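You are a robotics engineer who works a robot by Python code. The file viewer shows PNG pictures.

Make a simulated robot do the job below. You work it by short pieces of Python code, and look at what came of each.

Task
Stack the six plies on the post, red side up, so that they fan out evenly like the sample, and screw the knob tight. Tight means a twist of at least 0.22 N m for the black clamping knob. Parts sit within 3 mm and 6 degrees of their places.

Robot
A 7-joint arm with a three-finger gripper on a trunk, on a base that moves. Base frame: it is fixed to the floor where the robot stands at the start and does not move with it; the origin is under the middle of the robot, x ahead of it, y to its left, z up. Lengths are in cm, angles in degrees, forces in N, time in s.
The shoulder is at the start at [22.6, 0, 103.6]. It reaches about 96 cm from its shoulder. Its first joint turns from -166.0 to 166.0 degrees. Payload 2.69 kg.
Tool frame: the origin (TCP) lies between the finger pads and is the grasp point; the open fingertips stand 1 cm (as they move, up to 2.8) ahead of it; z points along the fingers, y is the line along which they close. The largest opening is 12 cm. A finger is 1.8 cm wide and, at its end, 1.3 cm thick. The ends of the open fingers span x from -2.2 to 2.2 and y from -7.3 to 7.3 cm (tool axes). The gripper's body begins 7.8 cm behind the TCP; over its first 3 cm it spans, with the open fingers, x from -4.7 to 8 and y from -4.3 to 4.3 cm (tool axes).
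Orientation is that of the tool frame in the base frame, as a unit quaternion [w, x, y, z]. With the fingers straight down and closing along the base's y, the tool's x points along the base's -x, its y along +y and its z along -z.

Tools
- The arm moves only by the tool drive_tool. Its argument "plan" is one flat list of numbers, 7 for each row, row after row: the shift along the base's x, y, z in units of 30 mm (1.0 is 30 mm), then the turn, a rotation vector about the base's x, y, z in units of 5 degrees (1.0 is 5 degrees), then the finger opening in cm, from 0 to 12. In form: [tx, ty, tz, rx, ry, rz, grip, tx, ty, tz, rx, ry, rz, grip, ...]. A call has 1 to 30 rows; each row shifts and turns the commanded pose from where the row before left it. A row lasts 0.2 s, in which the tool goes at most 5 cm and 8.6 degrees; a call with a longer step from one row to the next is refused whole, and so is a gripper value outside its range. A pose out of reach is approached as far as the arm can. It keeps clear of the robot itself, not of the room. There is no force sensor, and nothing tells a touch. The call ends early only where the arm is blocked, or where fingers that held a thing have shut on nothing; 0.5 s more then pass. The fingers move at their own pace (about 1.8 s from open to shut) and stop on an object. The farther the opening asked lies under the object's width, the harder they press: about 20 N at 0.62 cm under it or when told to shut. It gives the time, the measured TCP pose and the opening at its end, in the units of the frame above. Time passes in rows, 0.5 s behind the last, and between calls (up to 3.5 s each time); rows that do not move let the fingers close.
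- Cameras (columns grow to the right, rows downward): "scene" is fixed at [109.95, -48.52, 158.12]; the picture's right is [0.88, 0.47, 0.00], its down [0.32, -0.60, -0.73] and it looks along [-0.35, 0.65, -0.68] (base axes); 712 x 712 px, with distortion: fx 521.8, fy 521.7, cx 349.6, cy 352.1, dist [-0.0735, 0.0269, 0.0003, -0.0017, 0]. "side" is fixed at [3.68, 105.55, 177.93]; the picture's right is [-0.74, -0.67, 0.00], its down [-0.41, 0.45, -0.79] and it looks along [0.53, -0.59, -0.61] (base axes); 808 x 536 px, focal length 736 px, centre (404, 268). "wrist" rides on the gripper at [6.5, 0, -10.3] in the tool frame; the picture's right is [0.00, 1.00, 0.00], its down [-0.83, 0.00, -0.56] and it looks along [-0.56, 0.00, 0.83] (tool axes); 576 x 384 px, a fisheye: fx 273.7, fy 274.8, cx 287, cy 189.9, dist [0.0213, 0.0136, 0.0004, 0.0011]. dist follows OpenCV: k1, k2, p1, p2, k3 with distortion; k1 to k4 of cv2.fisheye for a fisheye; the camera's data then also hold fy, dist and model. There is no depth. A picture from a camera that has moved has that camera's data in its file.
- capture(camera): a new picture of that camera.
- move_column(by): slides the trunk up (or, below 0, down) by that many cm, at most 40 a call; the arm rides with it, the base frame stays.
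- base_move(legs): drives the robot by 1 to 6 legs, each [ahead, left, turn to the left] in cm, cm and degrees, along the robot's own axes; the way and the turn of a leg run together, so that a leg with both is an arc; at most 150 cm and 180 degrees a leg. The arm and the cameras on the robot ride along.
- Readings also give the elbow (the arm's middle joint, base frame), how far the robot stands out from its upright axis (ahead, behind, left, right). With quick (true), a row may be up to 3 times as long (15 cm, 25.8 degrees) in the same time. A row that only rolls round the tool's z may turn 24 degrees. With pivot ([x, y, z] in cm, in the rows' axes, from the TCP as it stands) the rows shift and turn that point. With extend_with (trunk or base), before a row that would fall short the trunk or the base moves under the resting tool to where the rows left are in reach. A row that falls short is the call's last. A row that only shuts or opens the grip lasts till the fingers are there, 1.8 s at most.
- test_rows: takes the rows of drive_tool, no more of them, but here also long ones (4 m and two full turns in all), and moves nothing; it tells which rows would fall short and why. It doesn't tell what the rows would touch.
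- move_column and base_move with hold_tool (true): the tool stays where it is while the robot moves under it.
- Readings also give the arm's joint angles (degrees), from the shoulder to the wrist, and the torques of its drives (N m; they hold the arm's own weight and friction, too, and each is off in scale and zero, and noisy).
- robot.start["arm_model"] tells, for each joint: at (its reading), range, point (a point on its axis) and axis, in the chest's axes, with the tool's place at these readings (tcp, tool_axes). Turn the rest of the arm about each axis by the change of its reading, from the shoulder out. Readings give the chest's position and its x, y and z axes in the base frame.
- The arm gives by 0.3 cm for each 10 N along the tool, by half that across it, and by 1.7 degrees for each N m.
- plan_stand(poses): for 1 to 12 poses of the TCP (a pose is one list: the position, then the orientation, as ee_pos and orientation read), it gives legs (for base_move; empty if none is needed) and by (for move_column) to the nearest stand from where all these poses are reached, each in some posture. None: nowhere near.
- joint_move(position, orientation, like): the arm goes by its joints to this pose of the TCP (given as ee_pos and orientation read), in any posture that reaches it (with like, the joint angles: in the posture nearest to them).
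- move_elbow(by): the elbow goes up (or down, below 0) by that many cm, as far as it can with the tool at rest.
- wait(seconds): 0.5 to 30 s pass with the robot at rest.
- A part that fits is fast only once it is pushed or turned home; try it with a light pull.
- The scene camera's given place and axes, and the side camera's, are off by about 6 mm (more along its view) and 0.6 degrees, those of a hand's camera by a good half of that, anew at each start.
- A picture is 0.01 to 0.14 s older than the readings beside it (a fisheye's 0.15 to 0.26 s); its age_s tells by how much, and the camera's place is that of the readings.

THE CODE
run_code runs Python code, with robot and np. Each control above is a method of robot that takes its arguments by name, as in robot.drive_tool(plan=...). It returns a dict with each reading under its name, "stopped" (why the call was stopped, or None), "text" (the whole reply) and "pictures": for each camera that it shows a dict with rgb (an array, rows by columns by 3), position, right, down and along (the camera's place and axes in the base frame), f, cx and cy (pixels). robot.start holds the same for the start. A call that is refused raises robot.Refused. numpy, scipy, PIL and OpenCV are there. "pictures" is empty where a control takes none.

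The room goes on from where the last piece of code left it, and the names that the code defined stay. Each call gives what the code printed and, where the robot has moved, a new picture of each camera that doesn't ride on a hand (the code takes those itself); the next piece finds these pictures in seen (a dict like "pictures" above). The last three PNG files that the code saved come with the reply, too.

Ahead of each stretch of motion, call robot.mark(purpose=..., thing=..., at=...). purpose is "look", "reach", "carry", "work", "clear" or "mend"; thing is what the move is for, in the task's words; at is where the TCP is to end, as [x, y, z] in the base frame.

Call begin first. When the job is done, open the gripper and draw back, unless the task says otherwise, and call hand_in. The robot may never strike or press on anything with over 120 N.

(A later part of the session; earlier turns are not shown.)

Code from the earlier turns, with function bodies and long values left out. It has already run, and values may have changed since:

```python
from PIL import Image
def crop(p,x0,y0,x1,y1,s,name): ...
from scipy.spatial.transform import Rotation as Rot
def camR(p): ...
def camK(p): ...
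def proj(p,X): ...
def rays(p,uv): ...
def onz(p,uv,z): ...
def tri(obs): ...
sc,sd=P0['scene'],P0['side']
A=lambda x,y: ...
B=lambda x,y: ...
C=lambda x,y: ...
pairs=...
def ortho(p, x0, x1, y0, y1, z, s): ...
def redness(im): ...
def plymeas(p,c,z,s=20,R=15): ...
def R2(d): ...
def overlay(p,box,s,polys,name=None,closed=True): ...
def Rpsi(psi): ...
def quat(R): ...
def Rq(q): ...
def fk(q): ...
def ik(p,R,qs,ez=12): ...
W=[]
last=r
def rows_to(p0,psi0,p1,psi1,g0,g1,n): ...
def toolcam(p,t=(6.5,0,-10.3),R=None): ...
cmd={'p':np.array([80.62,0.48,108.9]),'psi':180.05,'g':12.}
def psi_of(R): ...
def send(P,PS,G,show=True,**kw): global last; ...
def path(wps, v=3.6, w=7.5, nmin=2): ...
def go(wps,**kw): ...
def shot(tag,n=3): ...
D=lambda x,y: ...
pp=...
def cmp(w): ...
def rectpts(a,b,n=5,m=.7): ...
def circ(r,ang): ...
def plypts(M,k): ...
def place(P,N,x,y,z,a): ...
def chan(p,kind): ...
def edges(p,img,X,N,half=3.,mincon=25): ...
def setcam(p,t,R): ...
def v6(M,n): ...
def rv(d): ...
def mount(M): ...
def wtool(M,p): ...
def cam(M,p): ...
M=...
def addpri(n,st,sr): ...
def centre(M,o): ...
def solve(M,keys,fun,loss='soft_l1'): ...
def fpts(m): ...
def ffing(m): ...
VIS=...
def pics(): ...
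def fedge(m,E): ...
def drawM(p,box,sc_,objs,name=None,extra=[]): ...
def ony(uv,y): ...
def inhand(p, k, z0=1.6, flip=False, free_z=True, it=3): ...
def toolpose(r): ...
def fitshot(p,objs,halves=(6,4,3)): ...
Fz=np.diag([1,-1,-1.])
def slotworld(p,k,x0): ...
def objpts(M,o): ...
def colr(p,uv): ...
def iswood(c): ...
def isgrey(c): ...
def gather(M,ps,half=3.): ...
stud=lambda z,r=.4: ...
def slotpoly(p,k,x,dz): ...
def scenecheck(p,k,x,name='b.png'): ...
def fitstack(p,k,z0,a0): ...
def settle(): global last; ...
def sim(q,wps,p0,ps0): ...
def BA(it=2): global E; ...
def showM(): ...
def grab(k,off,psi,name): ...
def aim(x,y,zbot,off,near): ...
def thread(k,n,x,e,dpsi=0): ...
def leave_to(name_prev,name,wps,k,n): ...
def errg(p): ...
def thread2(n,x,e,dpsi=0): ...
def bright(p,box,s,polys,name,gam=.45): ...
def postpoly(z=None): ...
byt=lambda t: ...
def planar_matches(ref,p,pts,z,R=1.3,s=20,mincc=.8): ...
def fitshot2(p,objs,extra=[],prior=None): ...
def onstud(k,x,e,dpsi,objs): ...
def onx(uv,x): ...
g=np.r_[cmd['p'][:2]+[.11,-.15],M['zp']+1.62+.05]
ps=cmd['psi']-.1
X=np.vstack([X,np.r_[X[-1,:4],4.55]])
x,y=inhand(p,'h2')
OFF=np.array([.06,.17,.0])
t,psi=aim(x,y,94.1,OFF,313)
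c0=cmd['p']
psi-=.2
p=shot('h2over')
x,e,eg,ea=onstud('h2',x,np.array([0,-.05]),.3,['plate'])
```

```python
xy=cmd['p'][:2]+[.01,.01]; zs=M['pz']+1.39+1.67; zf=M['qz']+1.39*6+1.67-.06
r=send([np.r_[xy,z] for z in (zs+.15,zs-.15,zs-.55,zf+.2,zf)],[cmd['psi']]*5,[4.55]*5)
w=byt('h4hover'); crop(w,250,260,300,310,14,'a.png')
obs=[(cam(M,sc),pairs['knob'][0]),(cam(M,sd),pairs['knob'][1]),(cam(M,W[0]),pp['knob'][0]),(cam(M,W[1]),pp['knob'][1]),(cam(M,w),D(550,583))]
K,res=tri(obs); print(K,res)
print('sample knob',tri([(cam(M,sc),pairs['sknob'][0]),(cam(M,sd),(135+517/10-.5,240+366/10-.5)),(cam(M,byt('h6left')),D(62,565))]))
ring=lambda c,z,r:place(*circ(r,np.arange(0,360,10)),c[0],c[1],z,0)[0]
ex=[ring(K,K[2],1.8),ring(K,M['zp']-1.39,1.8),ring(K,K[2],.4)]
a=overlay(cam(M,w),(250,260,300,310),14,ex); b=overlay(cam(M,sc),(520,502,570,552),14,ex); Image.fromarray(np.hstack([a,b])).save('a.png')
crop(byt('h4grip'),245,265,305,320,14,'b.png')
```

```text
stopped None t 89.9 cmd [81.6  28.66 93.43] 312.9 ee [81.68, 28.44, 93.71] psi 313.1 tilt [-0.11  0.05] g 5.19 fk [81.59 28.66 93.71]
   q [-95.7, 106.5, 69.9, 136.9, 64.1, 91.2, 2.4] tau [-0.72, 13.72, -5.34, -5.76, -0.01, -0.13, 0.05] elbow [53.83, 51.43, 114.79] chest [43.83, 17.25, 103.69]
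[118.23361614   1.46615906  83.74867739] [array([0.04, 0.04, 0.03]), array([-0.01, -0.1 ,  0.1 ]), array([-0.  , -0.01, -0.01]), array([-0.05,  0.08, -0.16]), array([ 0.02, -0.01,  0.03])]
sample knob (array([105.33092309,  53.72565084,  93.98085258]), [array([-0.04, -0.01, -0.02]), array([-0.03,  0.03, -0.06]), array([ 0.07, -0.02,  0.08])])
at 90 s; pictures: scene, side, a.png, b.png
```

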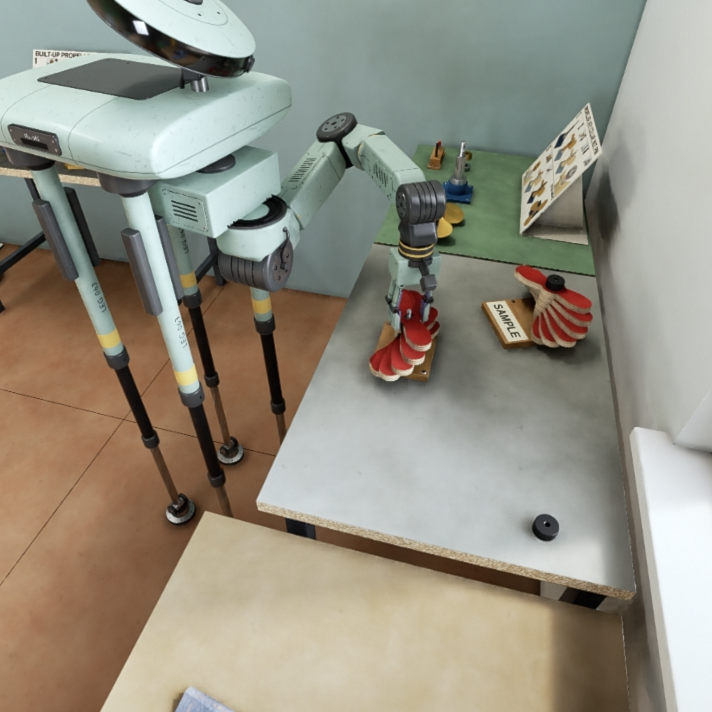

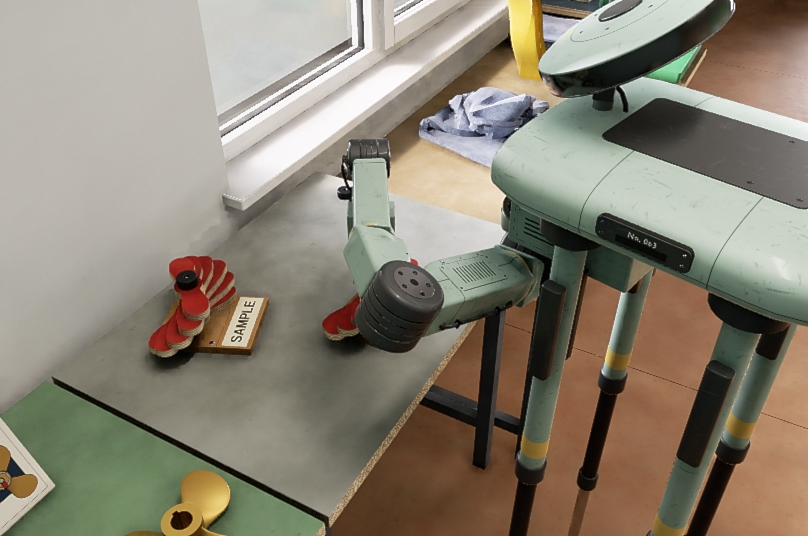

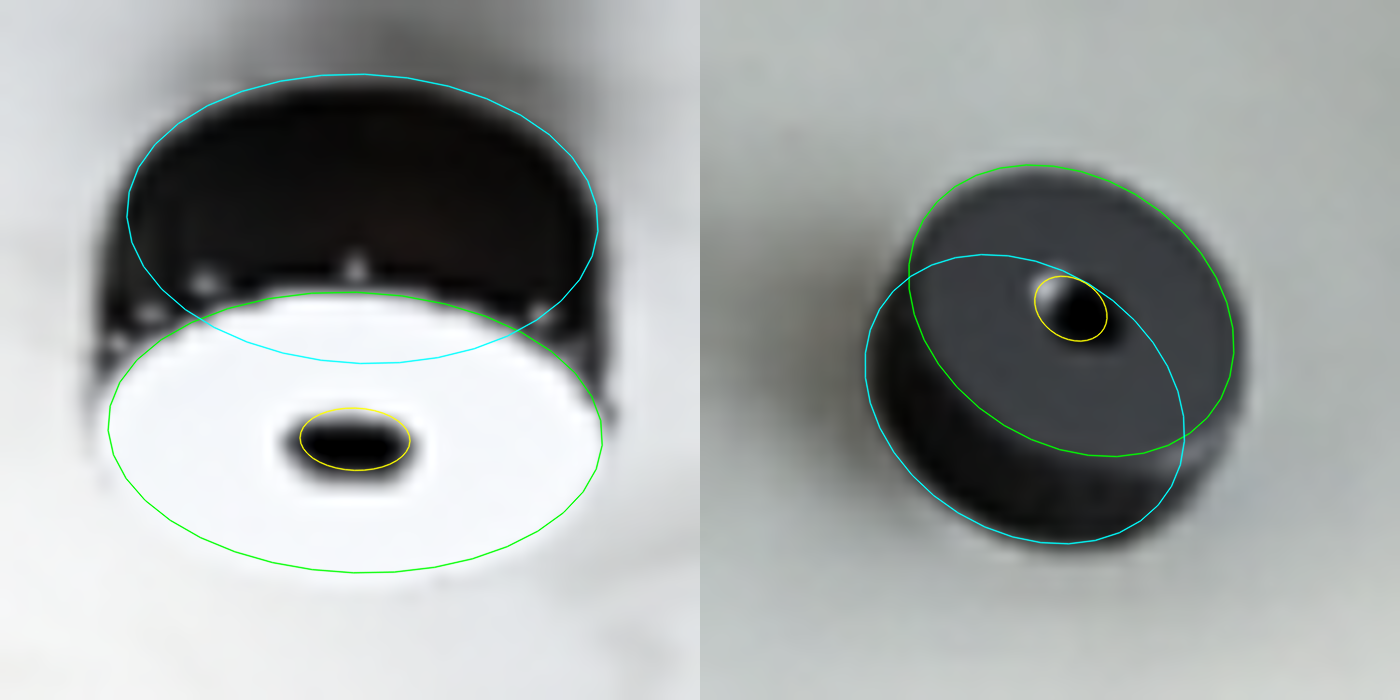

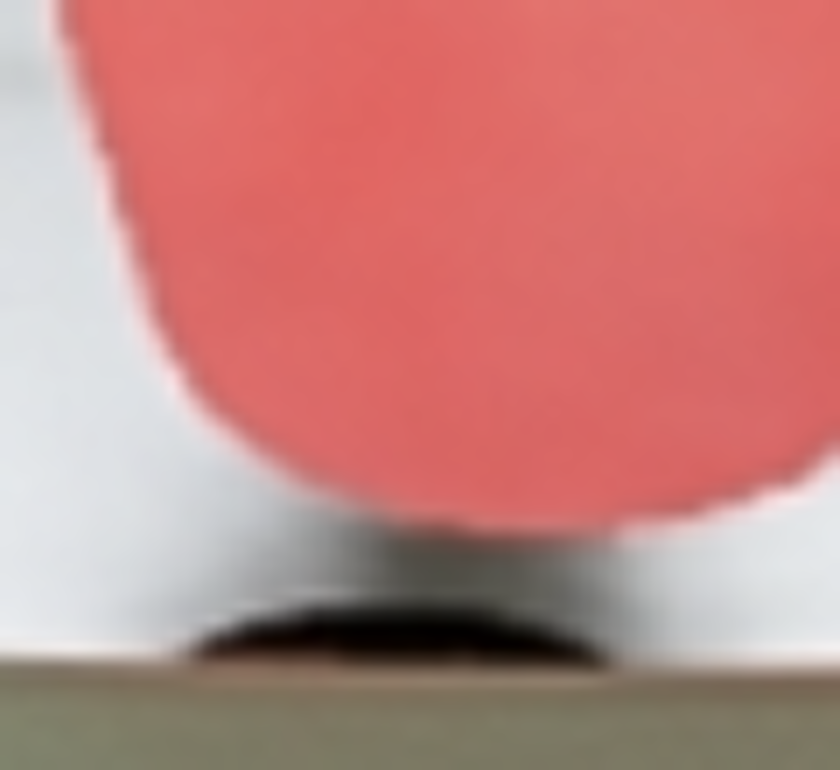

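```python
c0=cmd['p'].copy(); psi=cmd['psi']
robot.mark(purpose="clear",thing="sixth ply",at=[81.6,28.7,97.6])
X=path([(np.r_[c0[:2],97.6],psi,7.0)],v=2.5); X[:,4]=7.0; X=np.vstack([np.r_[c0,psi,7.0],X])
send(X[:,:3],X[:,3],X[:,4])
p=shot('h2left'); p['tp']=toolpose(p['r']); p['tp'][0][2]-=.3; fitshot2(p,['plate']); fitstack(p,'h2',M['qz']+1.39*6,133)
drawM(p,(0,0,576,384),2,VIS[p['tag']]+['sh2'],'a.png')
if abs(M['sh2z']-91.87)<.3:
    K=np.array([118.3,1.42,83.74])
    robot.mark(purpose="reach",thing="knob",at=[118.3,1.4,85.0])
    go([([97,17,97.8],345,6.5),([118.1,1.22,90],390,6.5)]); settle()
    p=shot('khover'); addpri('khover',.05,.1)
    overlay(cam(M,p),(0,0,576,384),2,[ring(K,83.74,1.9),ring(K,81.74,1.9),ring(K,83.74,.43)],'w.png')
    overlay(cam(M,p),(240,80,330,170),10,[ring(K,83.74,1.9),ring(K,81.74,1.9),ring(K,83.74,.43)],'b.png'); cmp(p)
```

```text
stopped None t 91.9 cmd [81.6  28.66 97.6 ] 312.9 ee [81.69, 28.55, 97.9] psi 313.1 tilt [-0.11  0.05] g 6.96 fk [81.7  28.7  97.82]
   q [-95.7, 108.6, 64.2, 133.3, 58.7, 94.8, 3.7] tau [-0.39, 14.16, -5.82, -6.5, -0.06, -0.12, -0.02] elbow [53.55, 50.69, 116.66] chest [43.84, 17.25, 103.68]
h2left delta [ 0.1   0.    0.2   0.1  -0.12 -0.08] 11 [('plate', 9)] rms 0.42 tool [81.764 28.816 97.73 ] psi 313.10 tilt [-0.1   0.05] minus cmd [0.162 0.156 0.13 ]
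sh2 [np.float64(81.518), np.float64(28.807), np.float64(91.91), np.float64(132.981)] 42 rms 1.80
stopped None t 95.4 cmd [118.1    1.22  90.  ] 390.0 ee [118.06, 1.12, 89.98] psi 30.0 tilt [-0.08 -0.14] g 6.68 fk [118.25   1.03  90.03]
   q [-13.8, 104.3, 99.0, 55.6, 73.0, 90.8, -70.8] tau [-1.08, 30.61, -6.51, -3.96, -0.01, -0.15, -0.02] elbow [88.78, 22.03, 112.11] chest [44.02, 17.19, 103.67]
khover fk-cmd [ 0.13 -0.15 -0.03] [-0.23 -0.   -0.17] ee-cmd [-0.03 -0.07  0.02] [-0.19 -0.17 -0.34] cam-cmd [-0.06 -0.26  0.16] [-0.11 -0.04 -0.01]
at 96 s; pictures: scene, side, a.png, w.png, b.png
```

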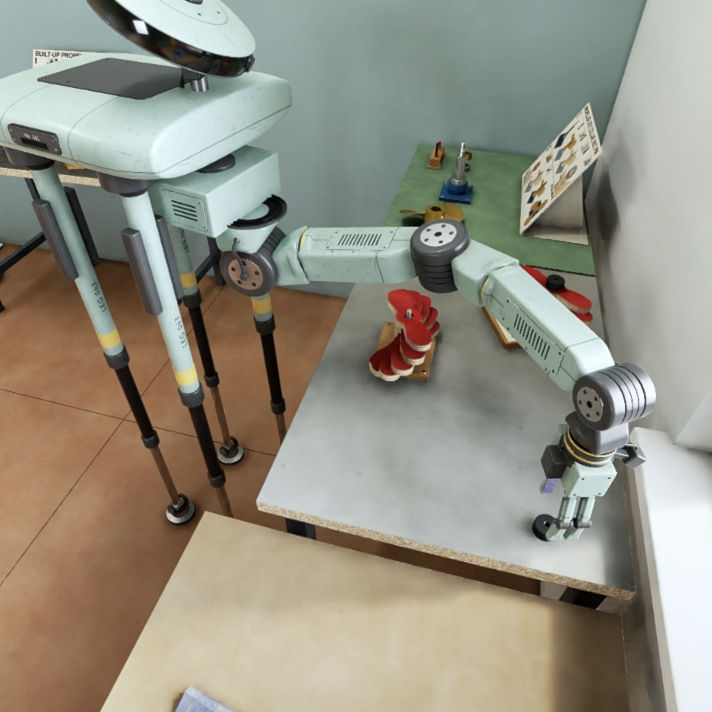

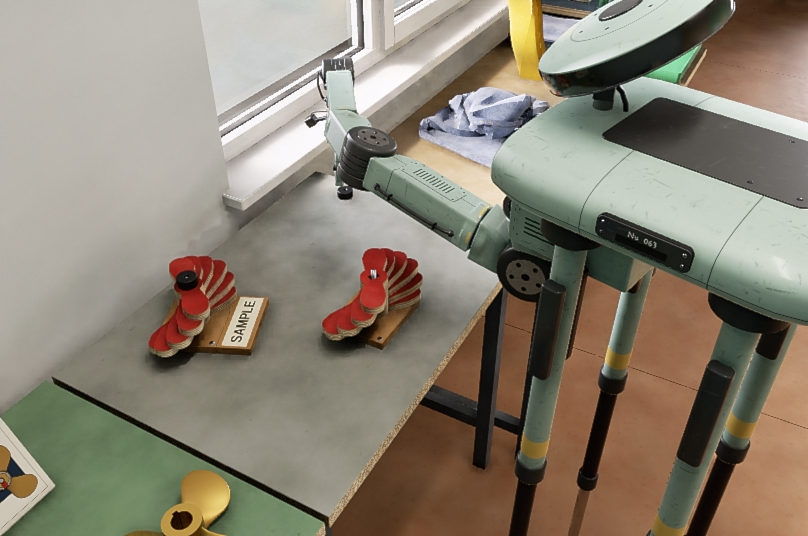

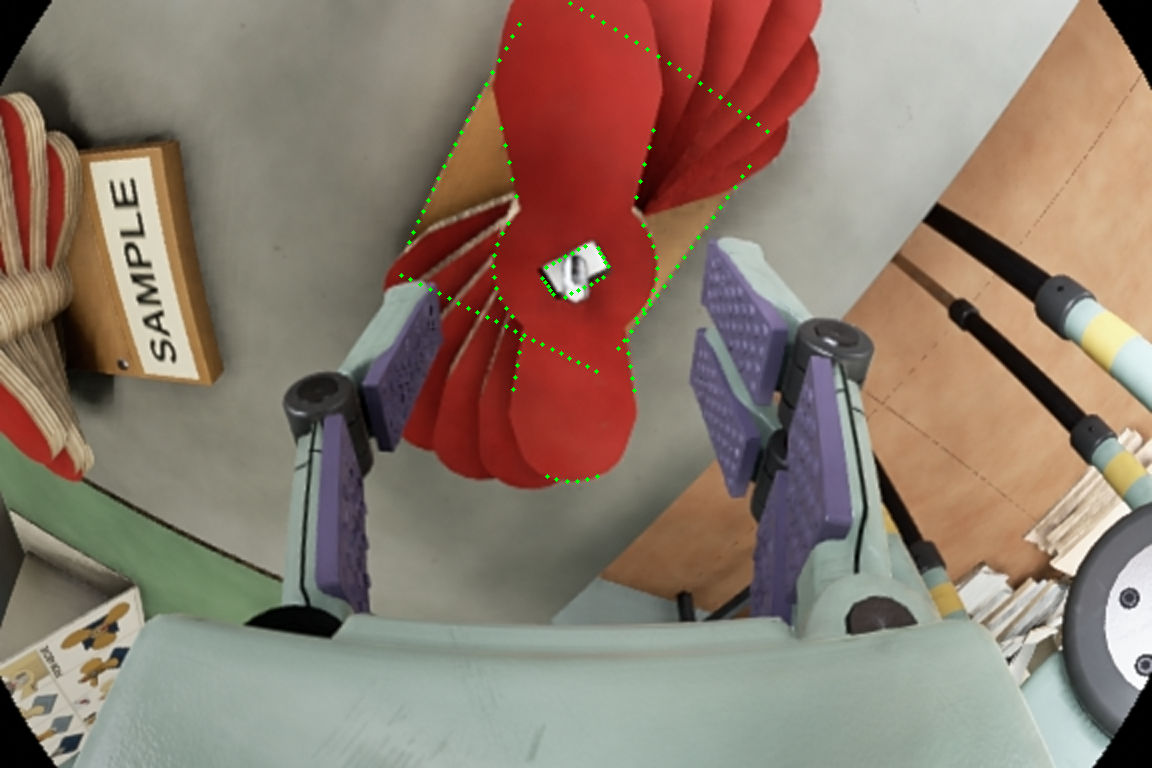

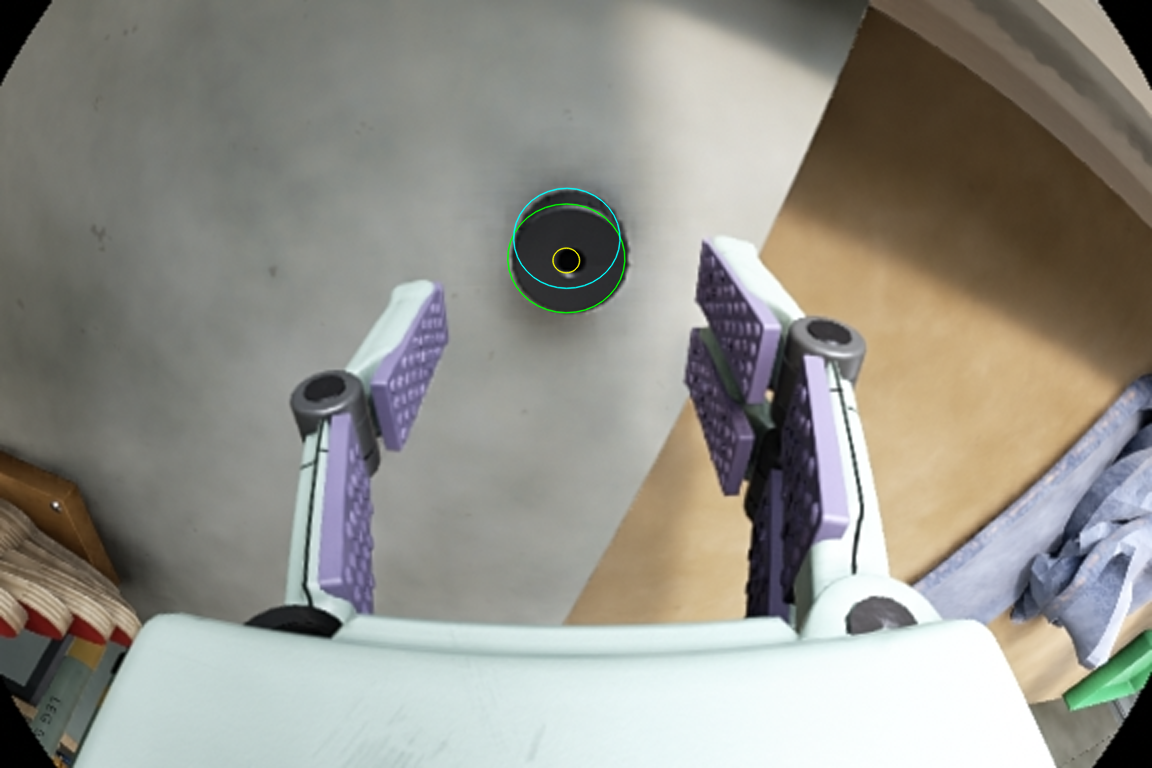

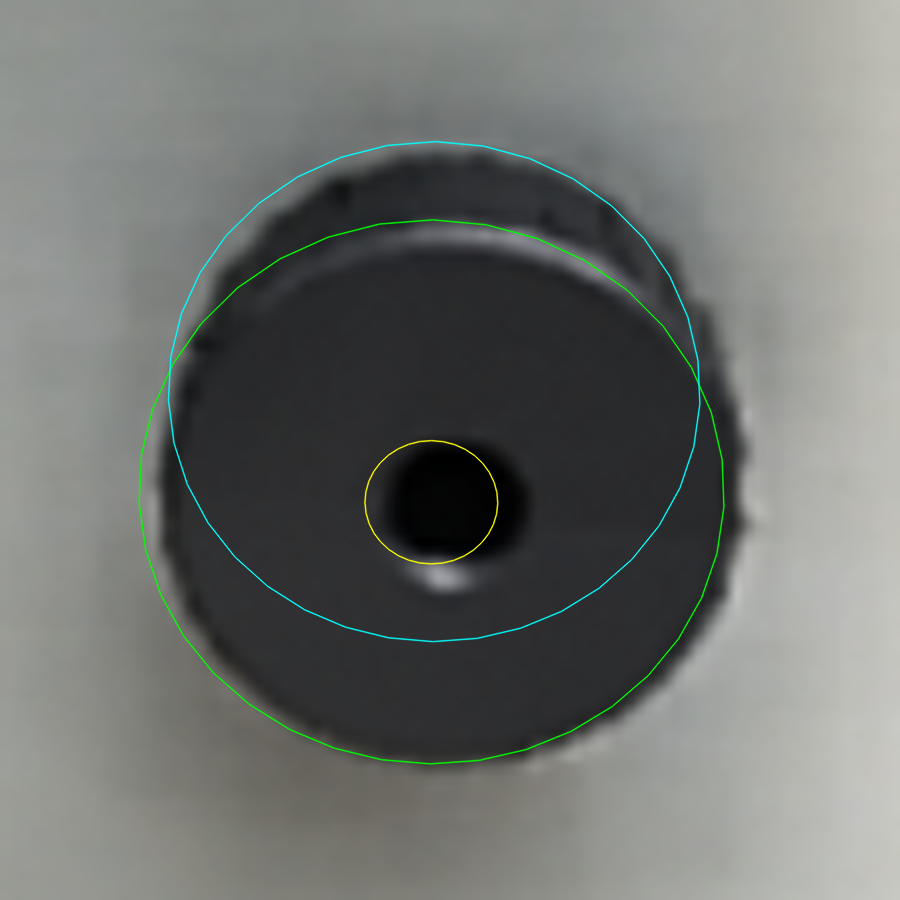

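```python
p=W[-1]; Kc=onz(cam(M,p),[(240+452/10-.5,80+510/10-.5)],83.72)[0]; t,R=wtool(M,p); print(Kc,t,R.T@(Kc-t))
want=Kc-Rpsi(390)@[0,.07,0]; d=want[:2]-t[:2]; print(d)
g=np.r_[cmd['p'][:2]+d,85.0]
X=path([(g+[0,0,2.5],390,5.8),(g,390,5.6)],v=2.0); X=np.vstack([X,np.r_[X[-1,:4],3.1]])
r=send(X[:,:3],X[:,3],X[:,4]); p=shot('kgrip'); addpri('kgrip',.05,.1)
def Fcam(p): mt,mR=mount(M); return setcam(p,Fz@mt,mR@Fz)
def knobdraw(p,k,name,box=(225,100,350,225),s=8,gam=.6,extra=[]):
    c=Fcam(p); c['rgb']=(255*np.clip(p['rgb']/200.,0,1)**gam).astype(np.uint8)
    return overlay(c,box,s,[ring(k,k[2]-.1,1.9),ring(k,k[2]-1.9,1.9),ring(k,k[2],.5)]+extra,name)
k=np.array([0,-.07,83.74-85.0]); knobdraw(p,k,'a.png');
```

```text
[118.31768361   1.2754556   83.72      ] [118.2838637    1.30293165  89.974966  ] [0.02771138 0.01936178 6.25502643]
[-0.00118009  0.03314572]
stopped None t 97.7 cmd [118.1    1.25  85.  ] 390.0 ee [118.22, 1.26, 85.04] psi 29.7 tilt [ 0.06 -0.22] g 3.71 fk [118.33   1.2   85.03]
   q [-14.7, 100.8, 100.9, 58.0, 75.0, 86.5, -71.8] tau [-0.64, 29.53, -6.51, -3.91, -0.12, -0.1, 0.03] elbow [89.09, 22.6, 109.93] chest [44.02, 17.19, 103.67]
at 98 s; pictures: scene, side, a.png
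```

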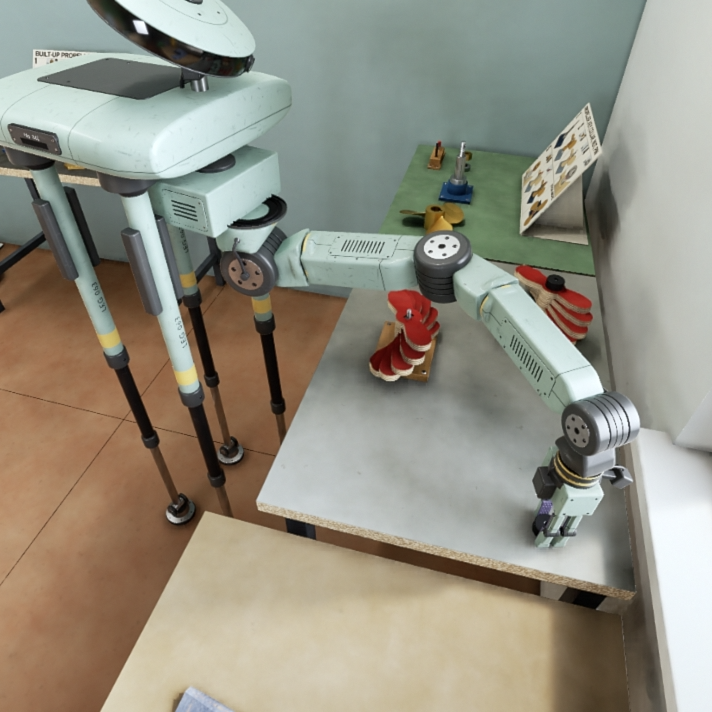

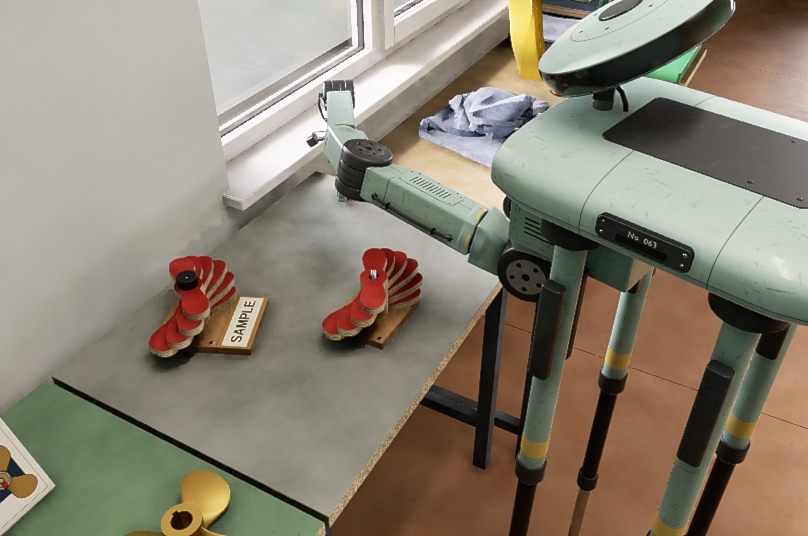

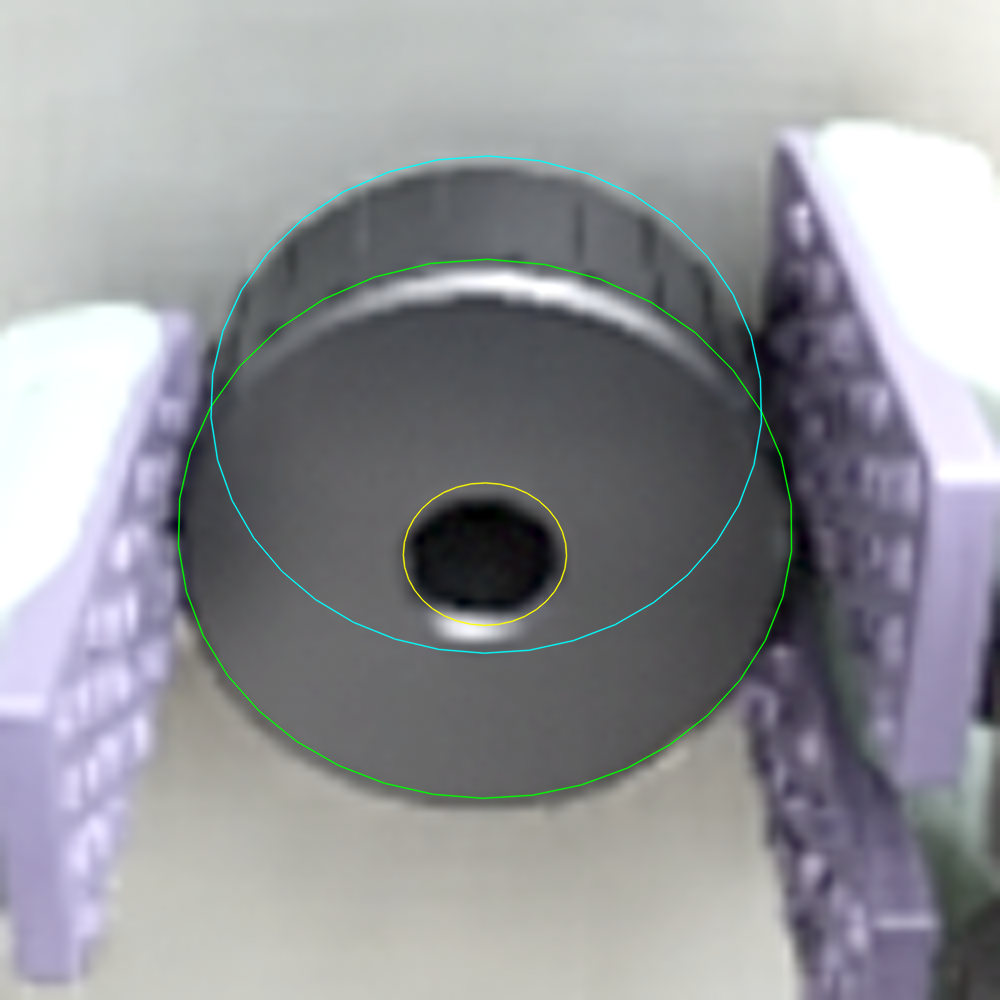

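```python
k=np.array([-.06,-.06,-1.26]); psi=478.
OFF=np.array([.05,.12,.0])
t=np.r_[np.array([M['px'],M['py']])-(Rpsi(psi)@Fz@k)[:2]-OFF[:2],97.5]; print(t)
c0=cmd['p']; wps=[(c0+[-.3,.2,4],391,3.1),([106,10.5,97],418,3.1),(t+[2.2,-1.6,2.2],psi-4,3.1),(t+[0,0,1.4],psi,3.1),(t,psi,3.1)]
X=path(wps); D_=np.diff(np.vstack([np.r_[c0,cmd['psi'],0],X]),axis=0)
tr=robot.test_rows(plan=[float(v) for d in D_ for v in list(d[:3]/3)+[0,0,d[3]/5,3.1]])['text']; print(tr)
assert 'every row' in tr
robot.mark(purpose="carry",thing="knob",at=[81.5,28.7,96.5])
go(wps); settle(); print(last['text'])
p=shot('kover'); M.update(sh2x=M['px'],sh2y=M['py'],sh2z=91.87)
def fitk(p):
    addpri(p['tag'],.1,.1); keys=[p['tag']+'_%d'%i for i in range(6)]; VIS[p['tag']]=['sh2','plate']
    for h in (5,3,3):
        E=gather(M,[p],h); E2=[]
        for a,b,u,n,ok,s in E:
            if b=='sh2':
                keep=(np.flatnonzero(ok)>=24)&(colr(p,u-3*n)[:,0]>2.2*colr(p,u-3*n)[:,1]); idx=np.flatnonzero(ok)[keep]; ok=np.zeros_like(ok);ok[idx]=True;u=u[keep];n=n[keep]
            E2.append((a,b,u,n,ok,s))
        solve(M,keys,lambda m:fedge(m,E2)*.6)
    t,R=wtool(M,p); print(p['tag'],'delta',v6(M,p['tag']).round(2),[(e[1],len(e[2])) for e in E2],'rms %.2f'%np.sqrt(np.mean(fedge(M,E2)**2)),'tool',t.round(3),'psi %.2f'%psi_of(R),'tilt',np.degrees(R[:2,2]).round(2),'minus cmd',(t-p['cmd']['p']).round(3))
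    b=t+R@Fz@(k-[0,0,2]); print('knob bottom',b.round(3),'err',(b[:2]-[M['px'],M['py']]).round(3)); return b[:2]-[M['px'],M['py']]
e=fitk(p); drawM(p,(100,0,480,320),3,['sh2','plate'],'w.png'); knobdraw(p,k,'a.png');
```

```text
[81.43149313 28.67236339 97.5       ]
every row is in reach
stopped None t 101.8 cmd [81.43 28.67 97.5 ] 478.0 ee [81.36, 28.55, 97.6] psi 117.9 tilt [-0.12 -0.2 ] g 3.71 fk [81.53 28.59 97.68]
   q [-97.5, 110.6, 64.6, 133.9, 57.5, 92.5, -159.8] tau [-1.21, 14.04, -5.91, -6.88, 0.03, -0.13, 0.04] elbow [52.81, 50.48, 117.65] chest [44.01, 17.18, 103.62]
clock: 102.3
ee_pos: [81.38, 28.58, 97.56]
orientation: [0.001, 0.516, 0.857, -0.002]
gripper_width: 3.71
joint angles: [-97.6, 110.6, 64.6, 133.9, 57.6, 92.5, -159.8]
joint torques: [-0.56, 14.12, -6.01, -7.39, -0.09, -0.06, 0.04]
elbow: [52.81, 50.48, 117.65]
trunk travel left (down, up): [-61.3, 0.0]
robot x, y, heading: [30.94, 16.87, -0.0]
stands out: [55.3, 30.6, 41.1, 30.6]
chest position: [44.02, 17.19, 103.62]
chest axes: [[1.0, -0.0016, 0.0], [0.0016, 1.0, 0.0], [0.0, 0.0, 1.0]]
kover delta [-0.14  0.08 -0.1   0.08 -0.03 -0.  ] [('sh2', 18), ('plate', 18)] rms 0.68 tool [81.372 28.873 97.577] psi 118.14 tilt [-0.04 -0.16] minus cmd [-0.06   0.201  0.077]
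knob bottom [81.451 28.84  94.317] err [-0.112  0.072]
at 102 s; pictures: scene, side, w.png, a.png
```

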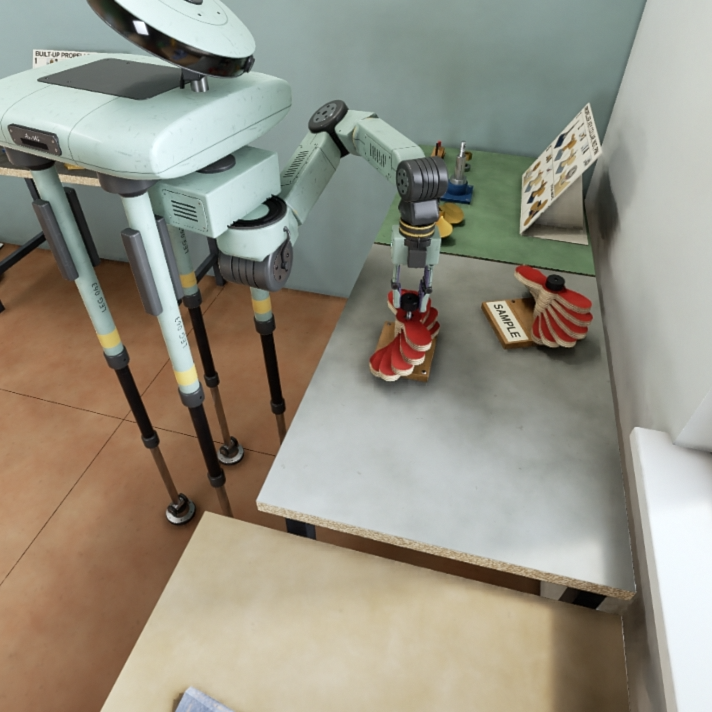

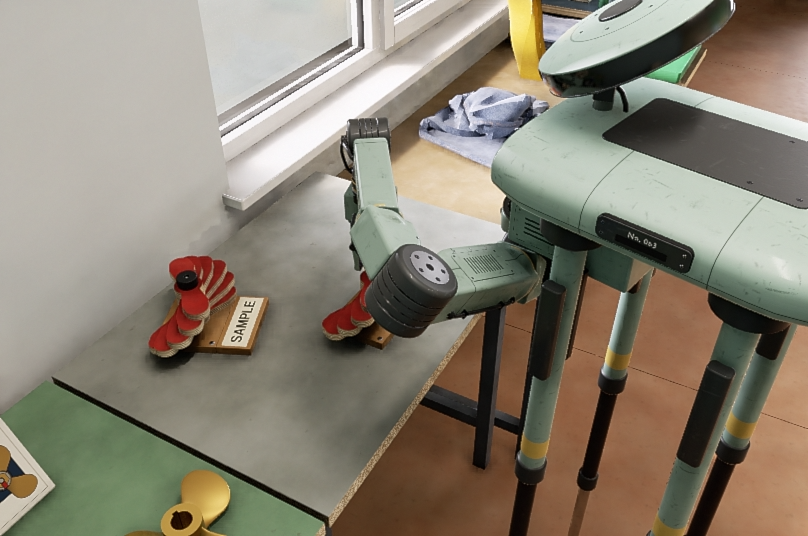

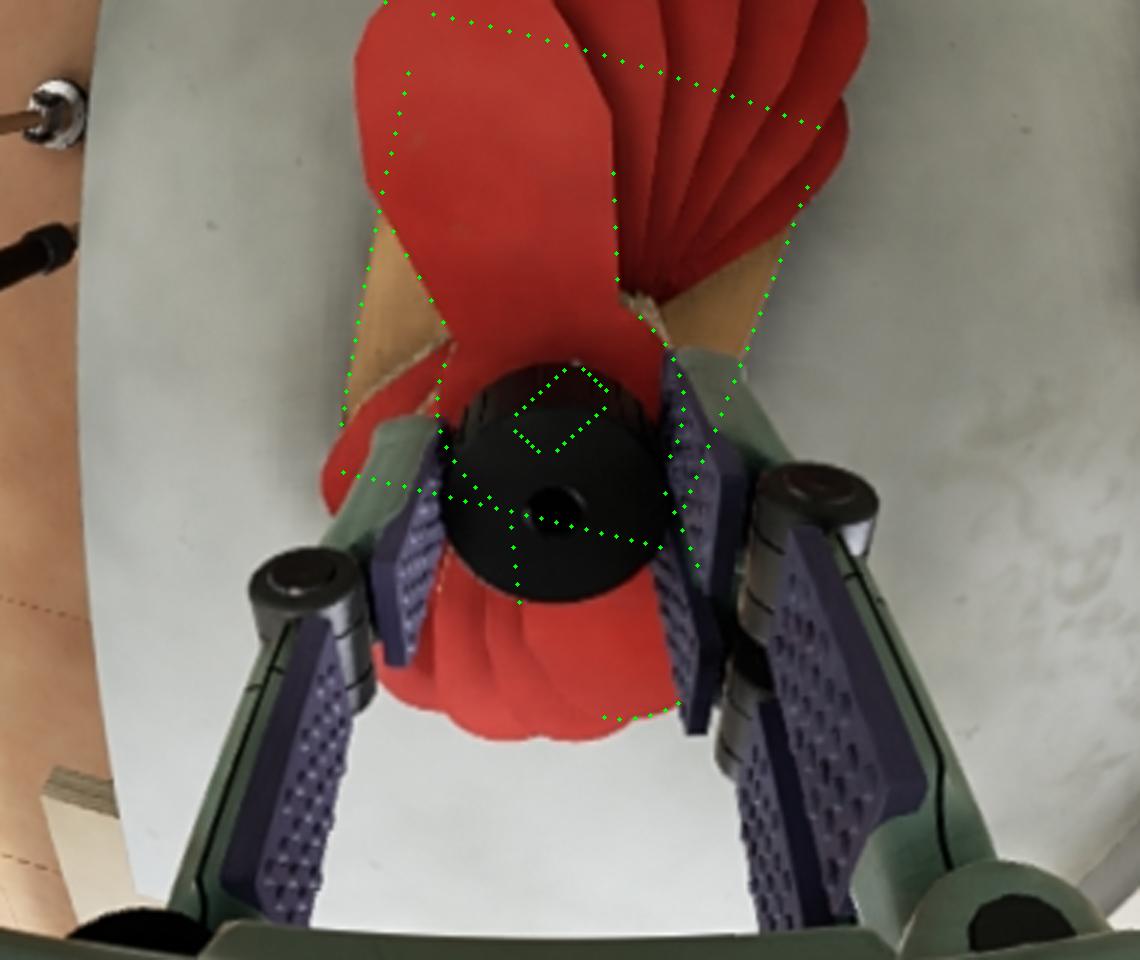

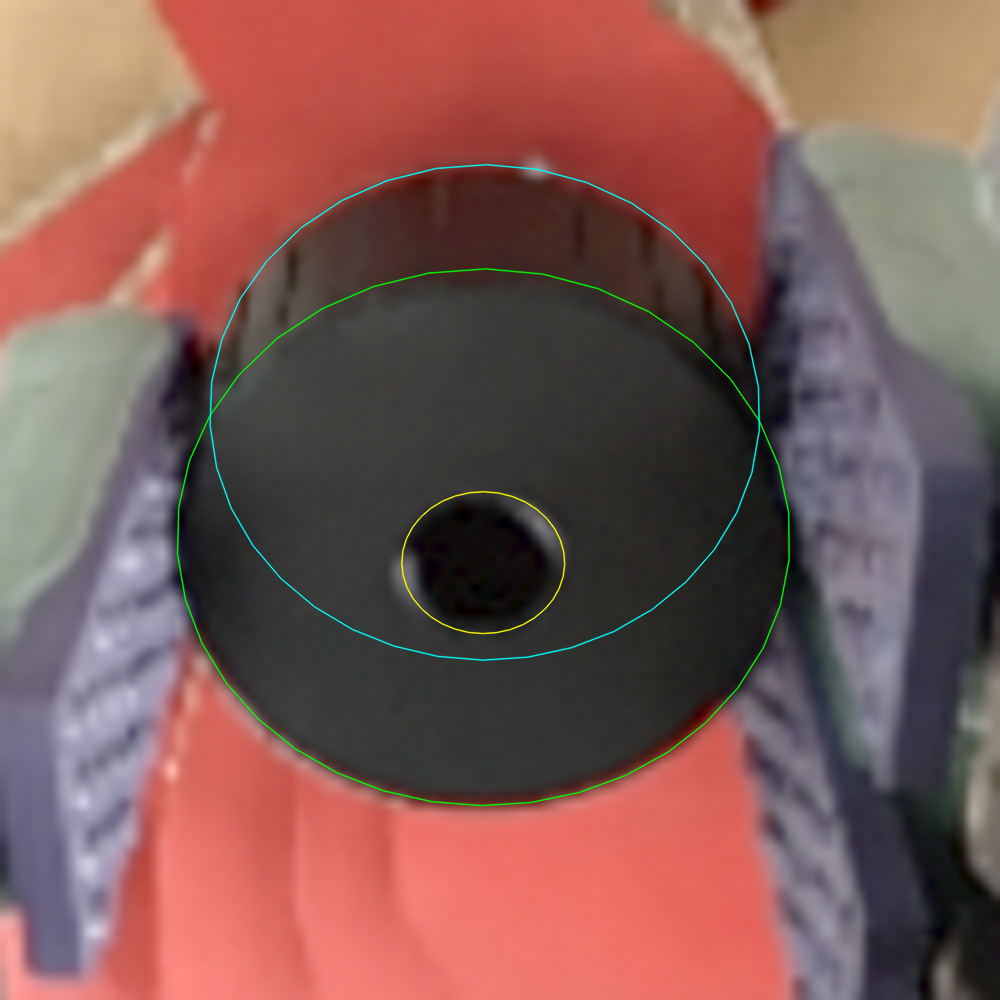

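```python
def jac(q):
    q=np.array(q,float);p0,R0,_=fk(q);J=[]
    for d in np.eye(7):
        p1,R1,_=fk(q+d*.01); J.append(np.r_[(p1-p0)/100,Rot.from_matrix(R1@R0.T).as_rotvec()]/np.radians(.01))
    return np.array(J)
TB=np.array([-.95,14.2,-6.1,-6.5,-.07,-.11,.02])
def force(r):
    J=jac(r['joint angles']); w=np.array([1,1,1,1,4,4,0.]); F=np.linalg.lstsq(J[:,:3]*w[:,None],-(np.array(r['joint torques'])-TB)*w,rcond=None)[0]; print('F on tool',F.round(1),'tau7',r['joint torques'][6]); return F
xy=cmd['p'][:2]+[.07,-.09]
r=send([np.r_[xy,z] for z in(97.2,96.85,96.55,96.3)],[478]*4,[3.1]*4); force(r); settle(); force(last)
p=shot('kon'); e=fitk(p); knobdraw(p,k,'a.png')
def scshot(name,box=(385,285,440,335)):
    ims=[robot.capture(camera='scene')['pictures']['scene'] for i in range(3)]; s_=ims[0]; s_['rgb']=np.mean([i['rgb'] for i in ims],0).round().astype(np.uint8); s_['tag']='scene'; crop(s_,*box,16,name); return s_
scshot('b.png');
```

```text
stopped None t 103.3 cmd [81.5  28.58 96.3 ] 478 ee [81.49, 28.71, 96.25] psi 117.9 tilt [-0.02 -0.26] g 3.71 fk [81.43 28.6  96.37]
   q [-97.3, 110.2, 66.6, 135.0, 59.2, 91.1, -160.3] tau [-0.27, 13.77, -6.1, -6.35, -0.3, -0.15, 0.0] elbow [53.13, 50.52, 117.49] chest [43.83, 17.21, 103.68]
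F on tool [0.4 1.  0.1] tau7 0.0
F on tool [ 0.7  1.1 -0.8] tau7 0.01
kon delta [ 0.06  0.11 -0.12  0.15 -0.05  0.02] [('sh2', 17), ('plate', 17)] rms 1.66 tool [81.469 28.79  96.206] psi 118.09 tilt [-0.01 -0.13] minus cmd [-0.033  0.207 -0.094]
knob bottom [81.549 28.758 92.946] err [-0.013 -0.01 ]
at 104 s; pictures: scene, side, a.png, b.png
```

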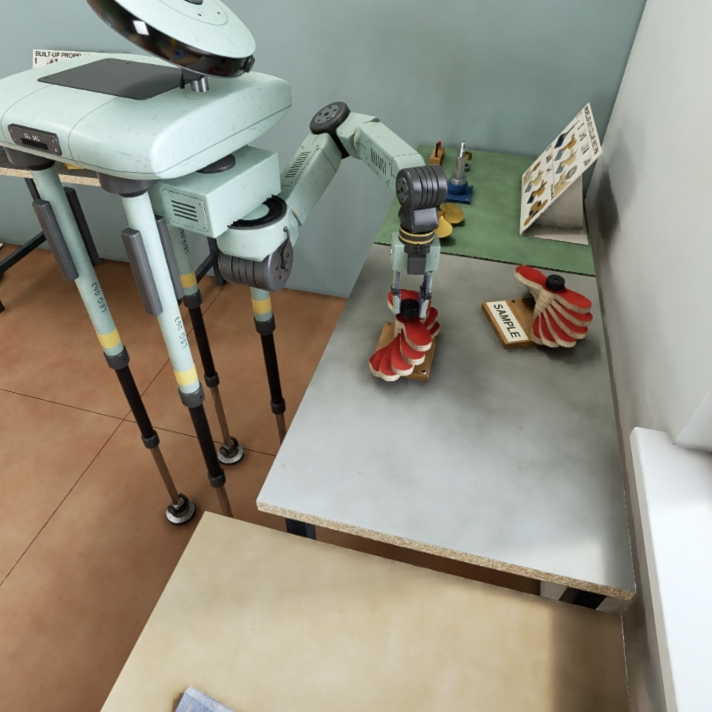

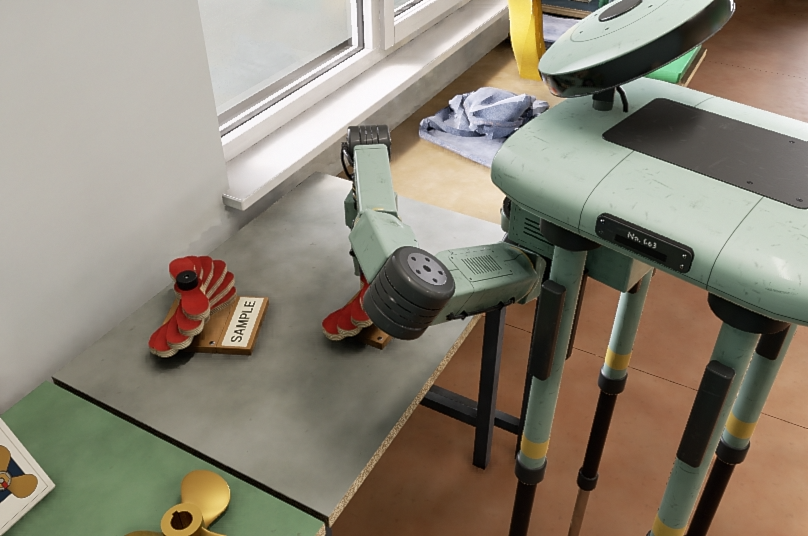

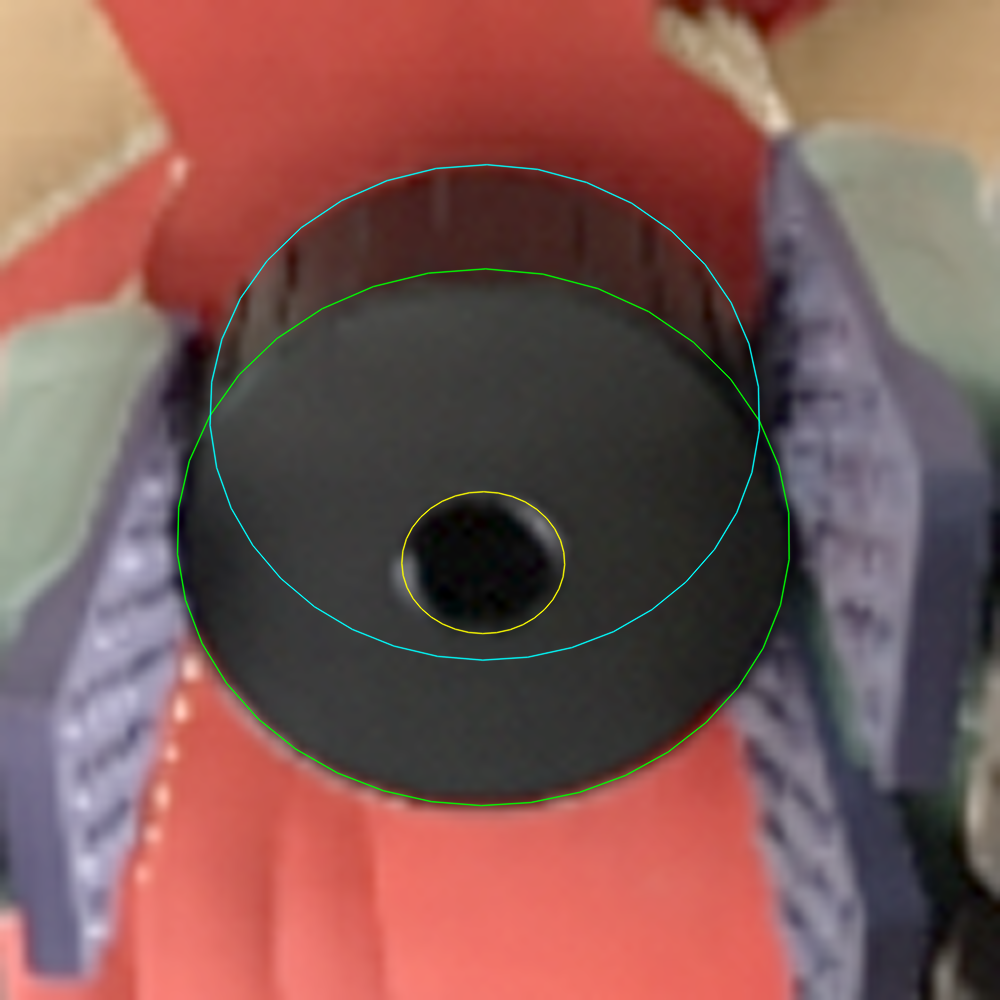

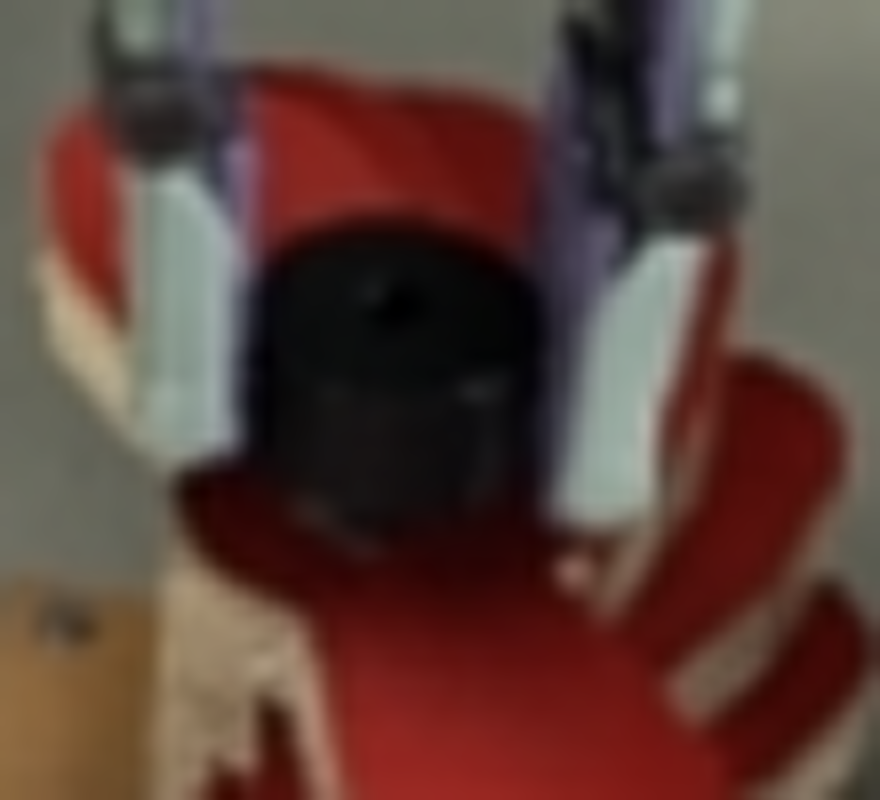

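```python
for z in (95.9,95.55,95.25):
    r=send([np.r_[xy,z]],[478],[3.1]); F=force(r)
    if F[2]>3: break
settle(); force(last); p=shot('kon2'); e=fitk(p); knobdraw(p,k,'a.png'); scshot('b.png');
```

```text
stopped None t 104.4 cmd [81.5  28.58 95.9 ] 478 ee [81.49, 28.57, 95.93] psi 117.9 tilt [-0.02 -0.26] g 3.71 fk [81.42 28.61 95.95]
   q [-97.3, 110.0, 67.2, 135.4, 59.8, 90.7, -160.3] tau [-0.92, 13.56, -6.04, -6.51, -0.07, -0.14, 0.0] elbow [53.16, 50.86, 116.97] chest [43.83, 17.21, 103.69]
F on tool [-0.1  0.1  0.7] tau7 0.0
stopped None t 105.0 cmd [81.5  28.58 95.55] 478 ee [81.56, 28.56, 95.71] psi 117.9 tilt [0.06 0.1 ] g 3.71 fk [81.44 28.63 95.76]
   q [-97.2, 110.0, 67.5, 135.6, 60.2, 90.5, -160.6] tau [-0.05, 13.85, -5.69, -4.37, -1.02, -0.55, -0.02] elbow [53.02, 50.96, 117.17] chest [43.82, 17.23, 103.7]
F on tool [1.5 4.3 3.1] tau7 -0.02
F on tool [1.6 4.4 3.2] tau7 -0.01
kon2 delta [ 0.08  0.1  -0.15  0.14 -0.06  0.03] [('sh2', 17), ('plate', 16)] rms 1.36 tool [81.488 28.844 95.597] psi 118.19 tilt [-0.03  0.16] minus cmd [-0.014  0.262  0.047]
knob bottom [81.567 28.829 92.337] err [0.004 0.061]
at 106 s; pictures: scene, side, a.png, b.png
```

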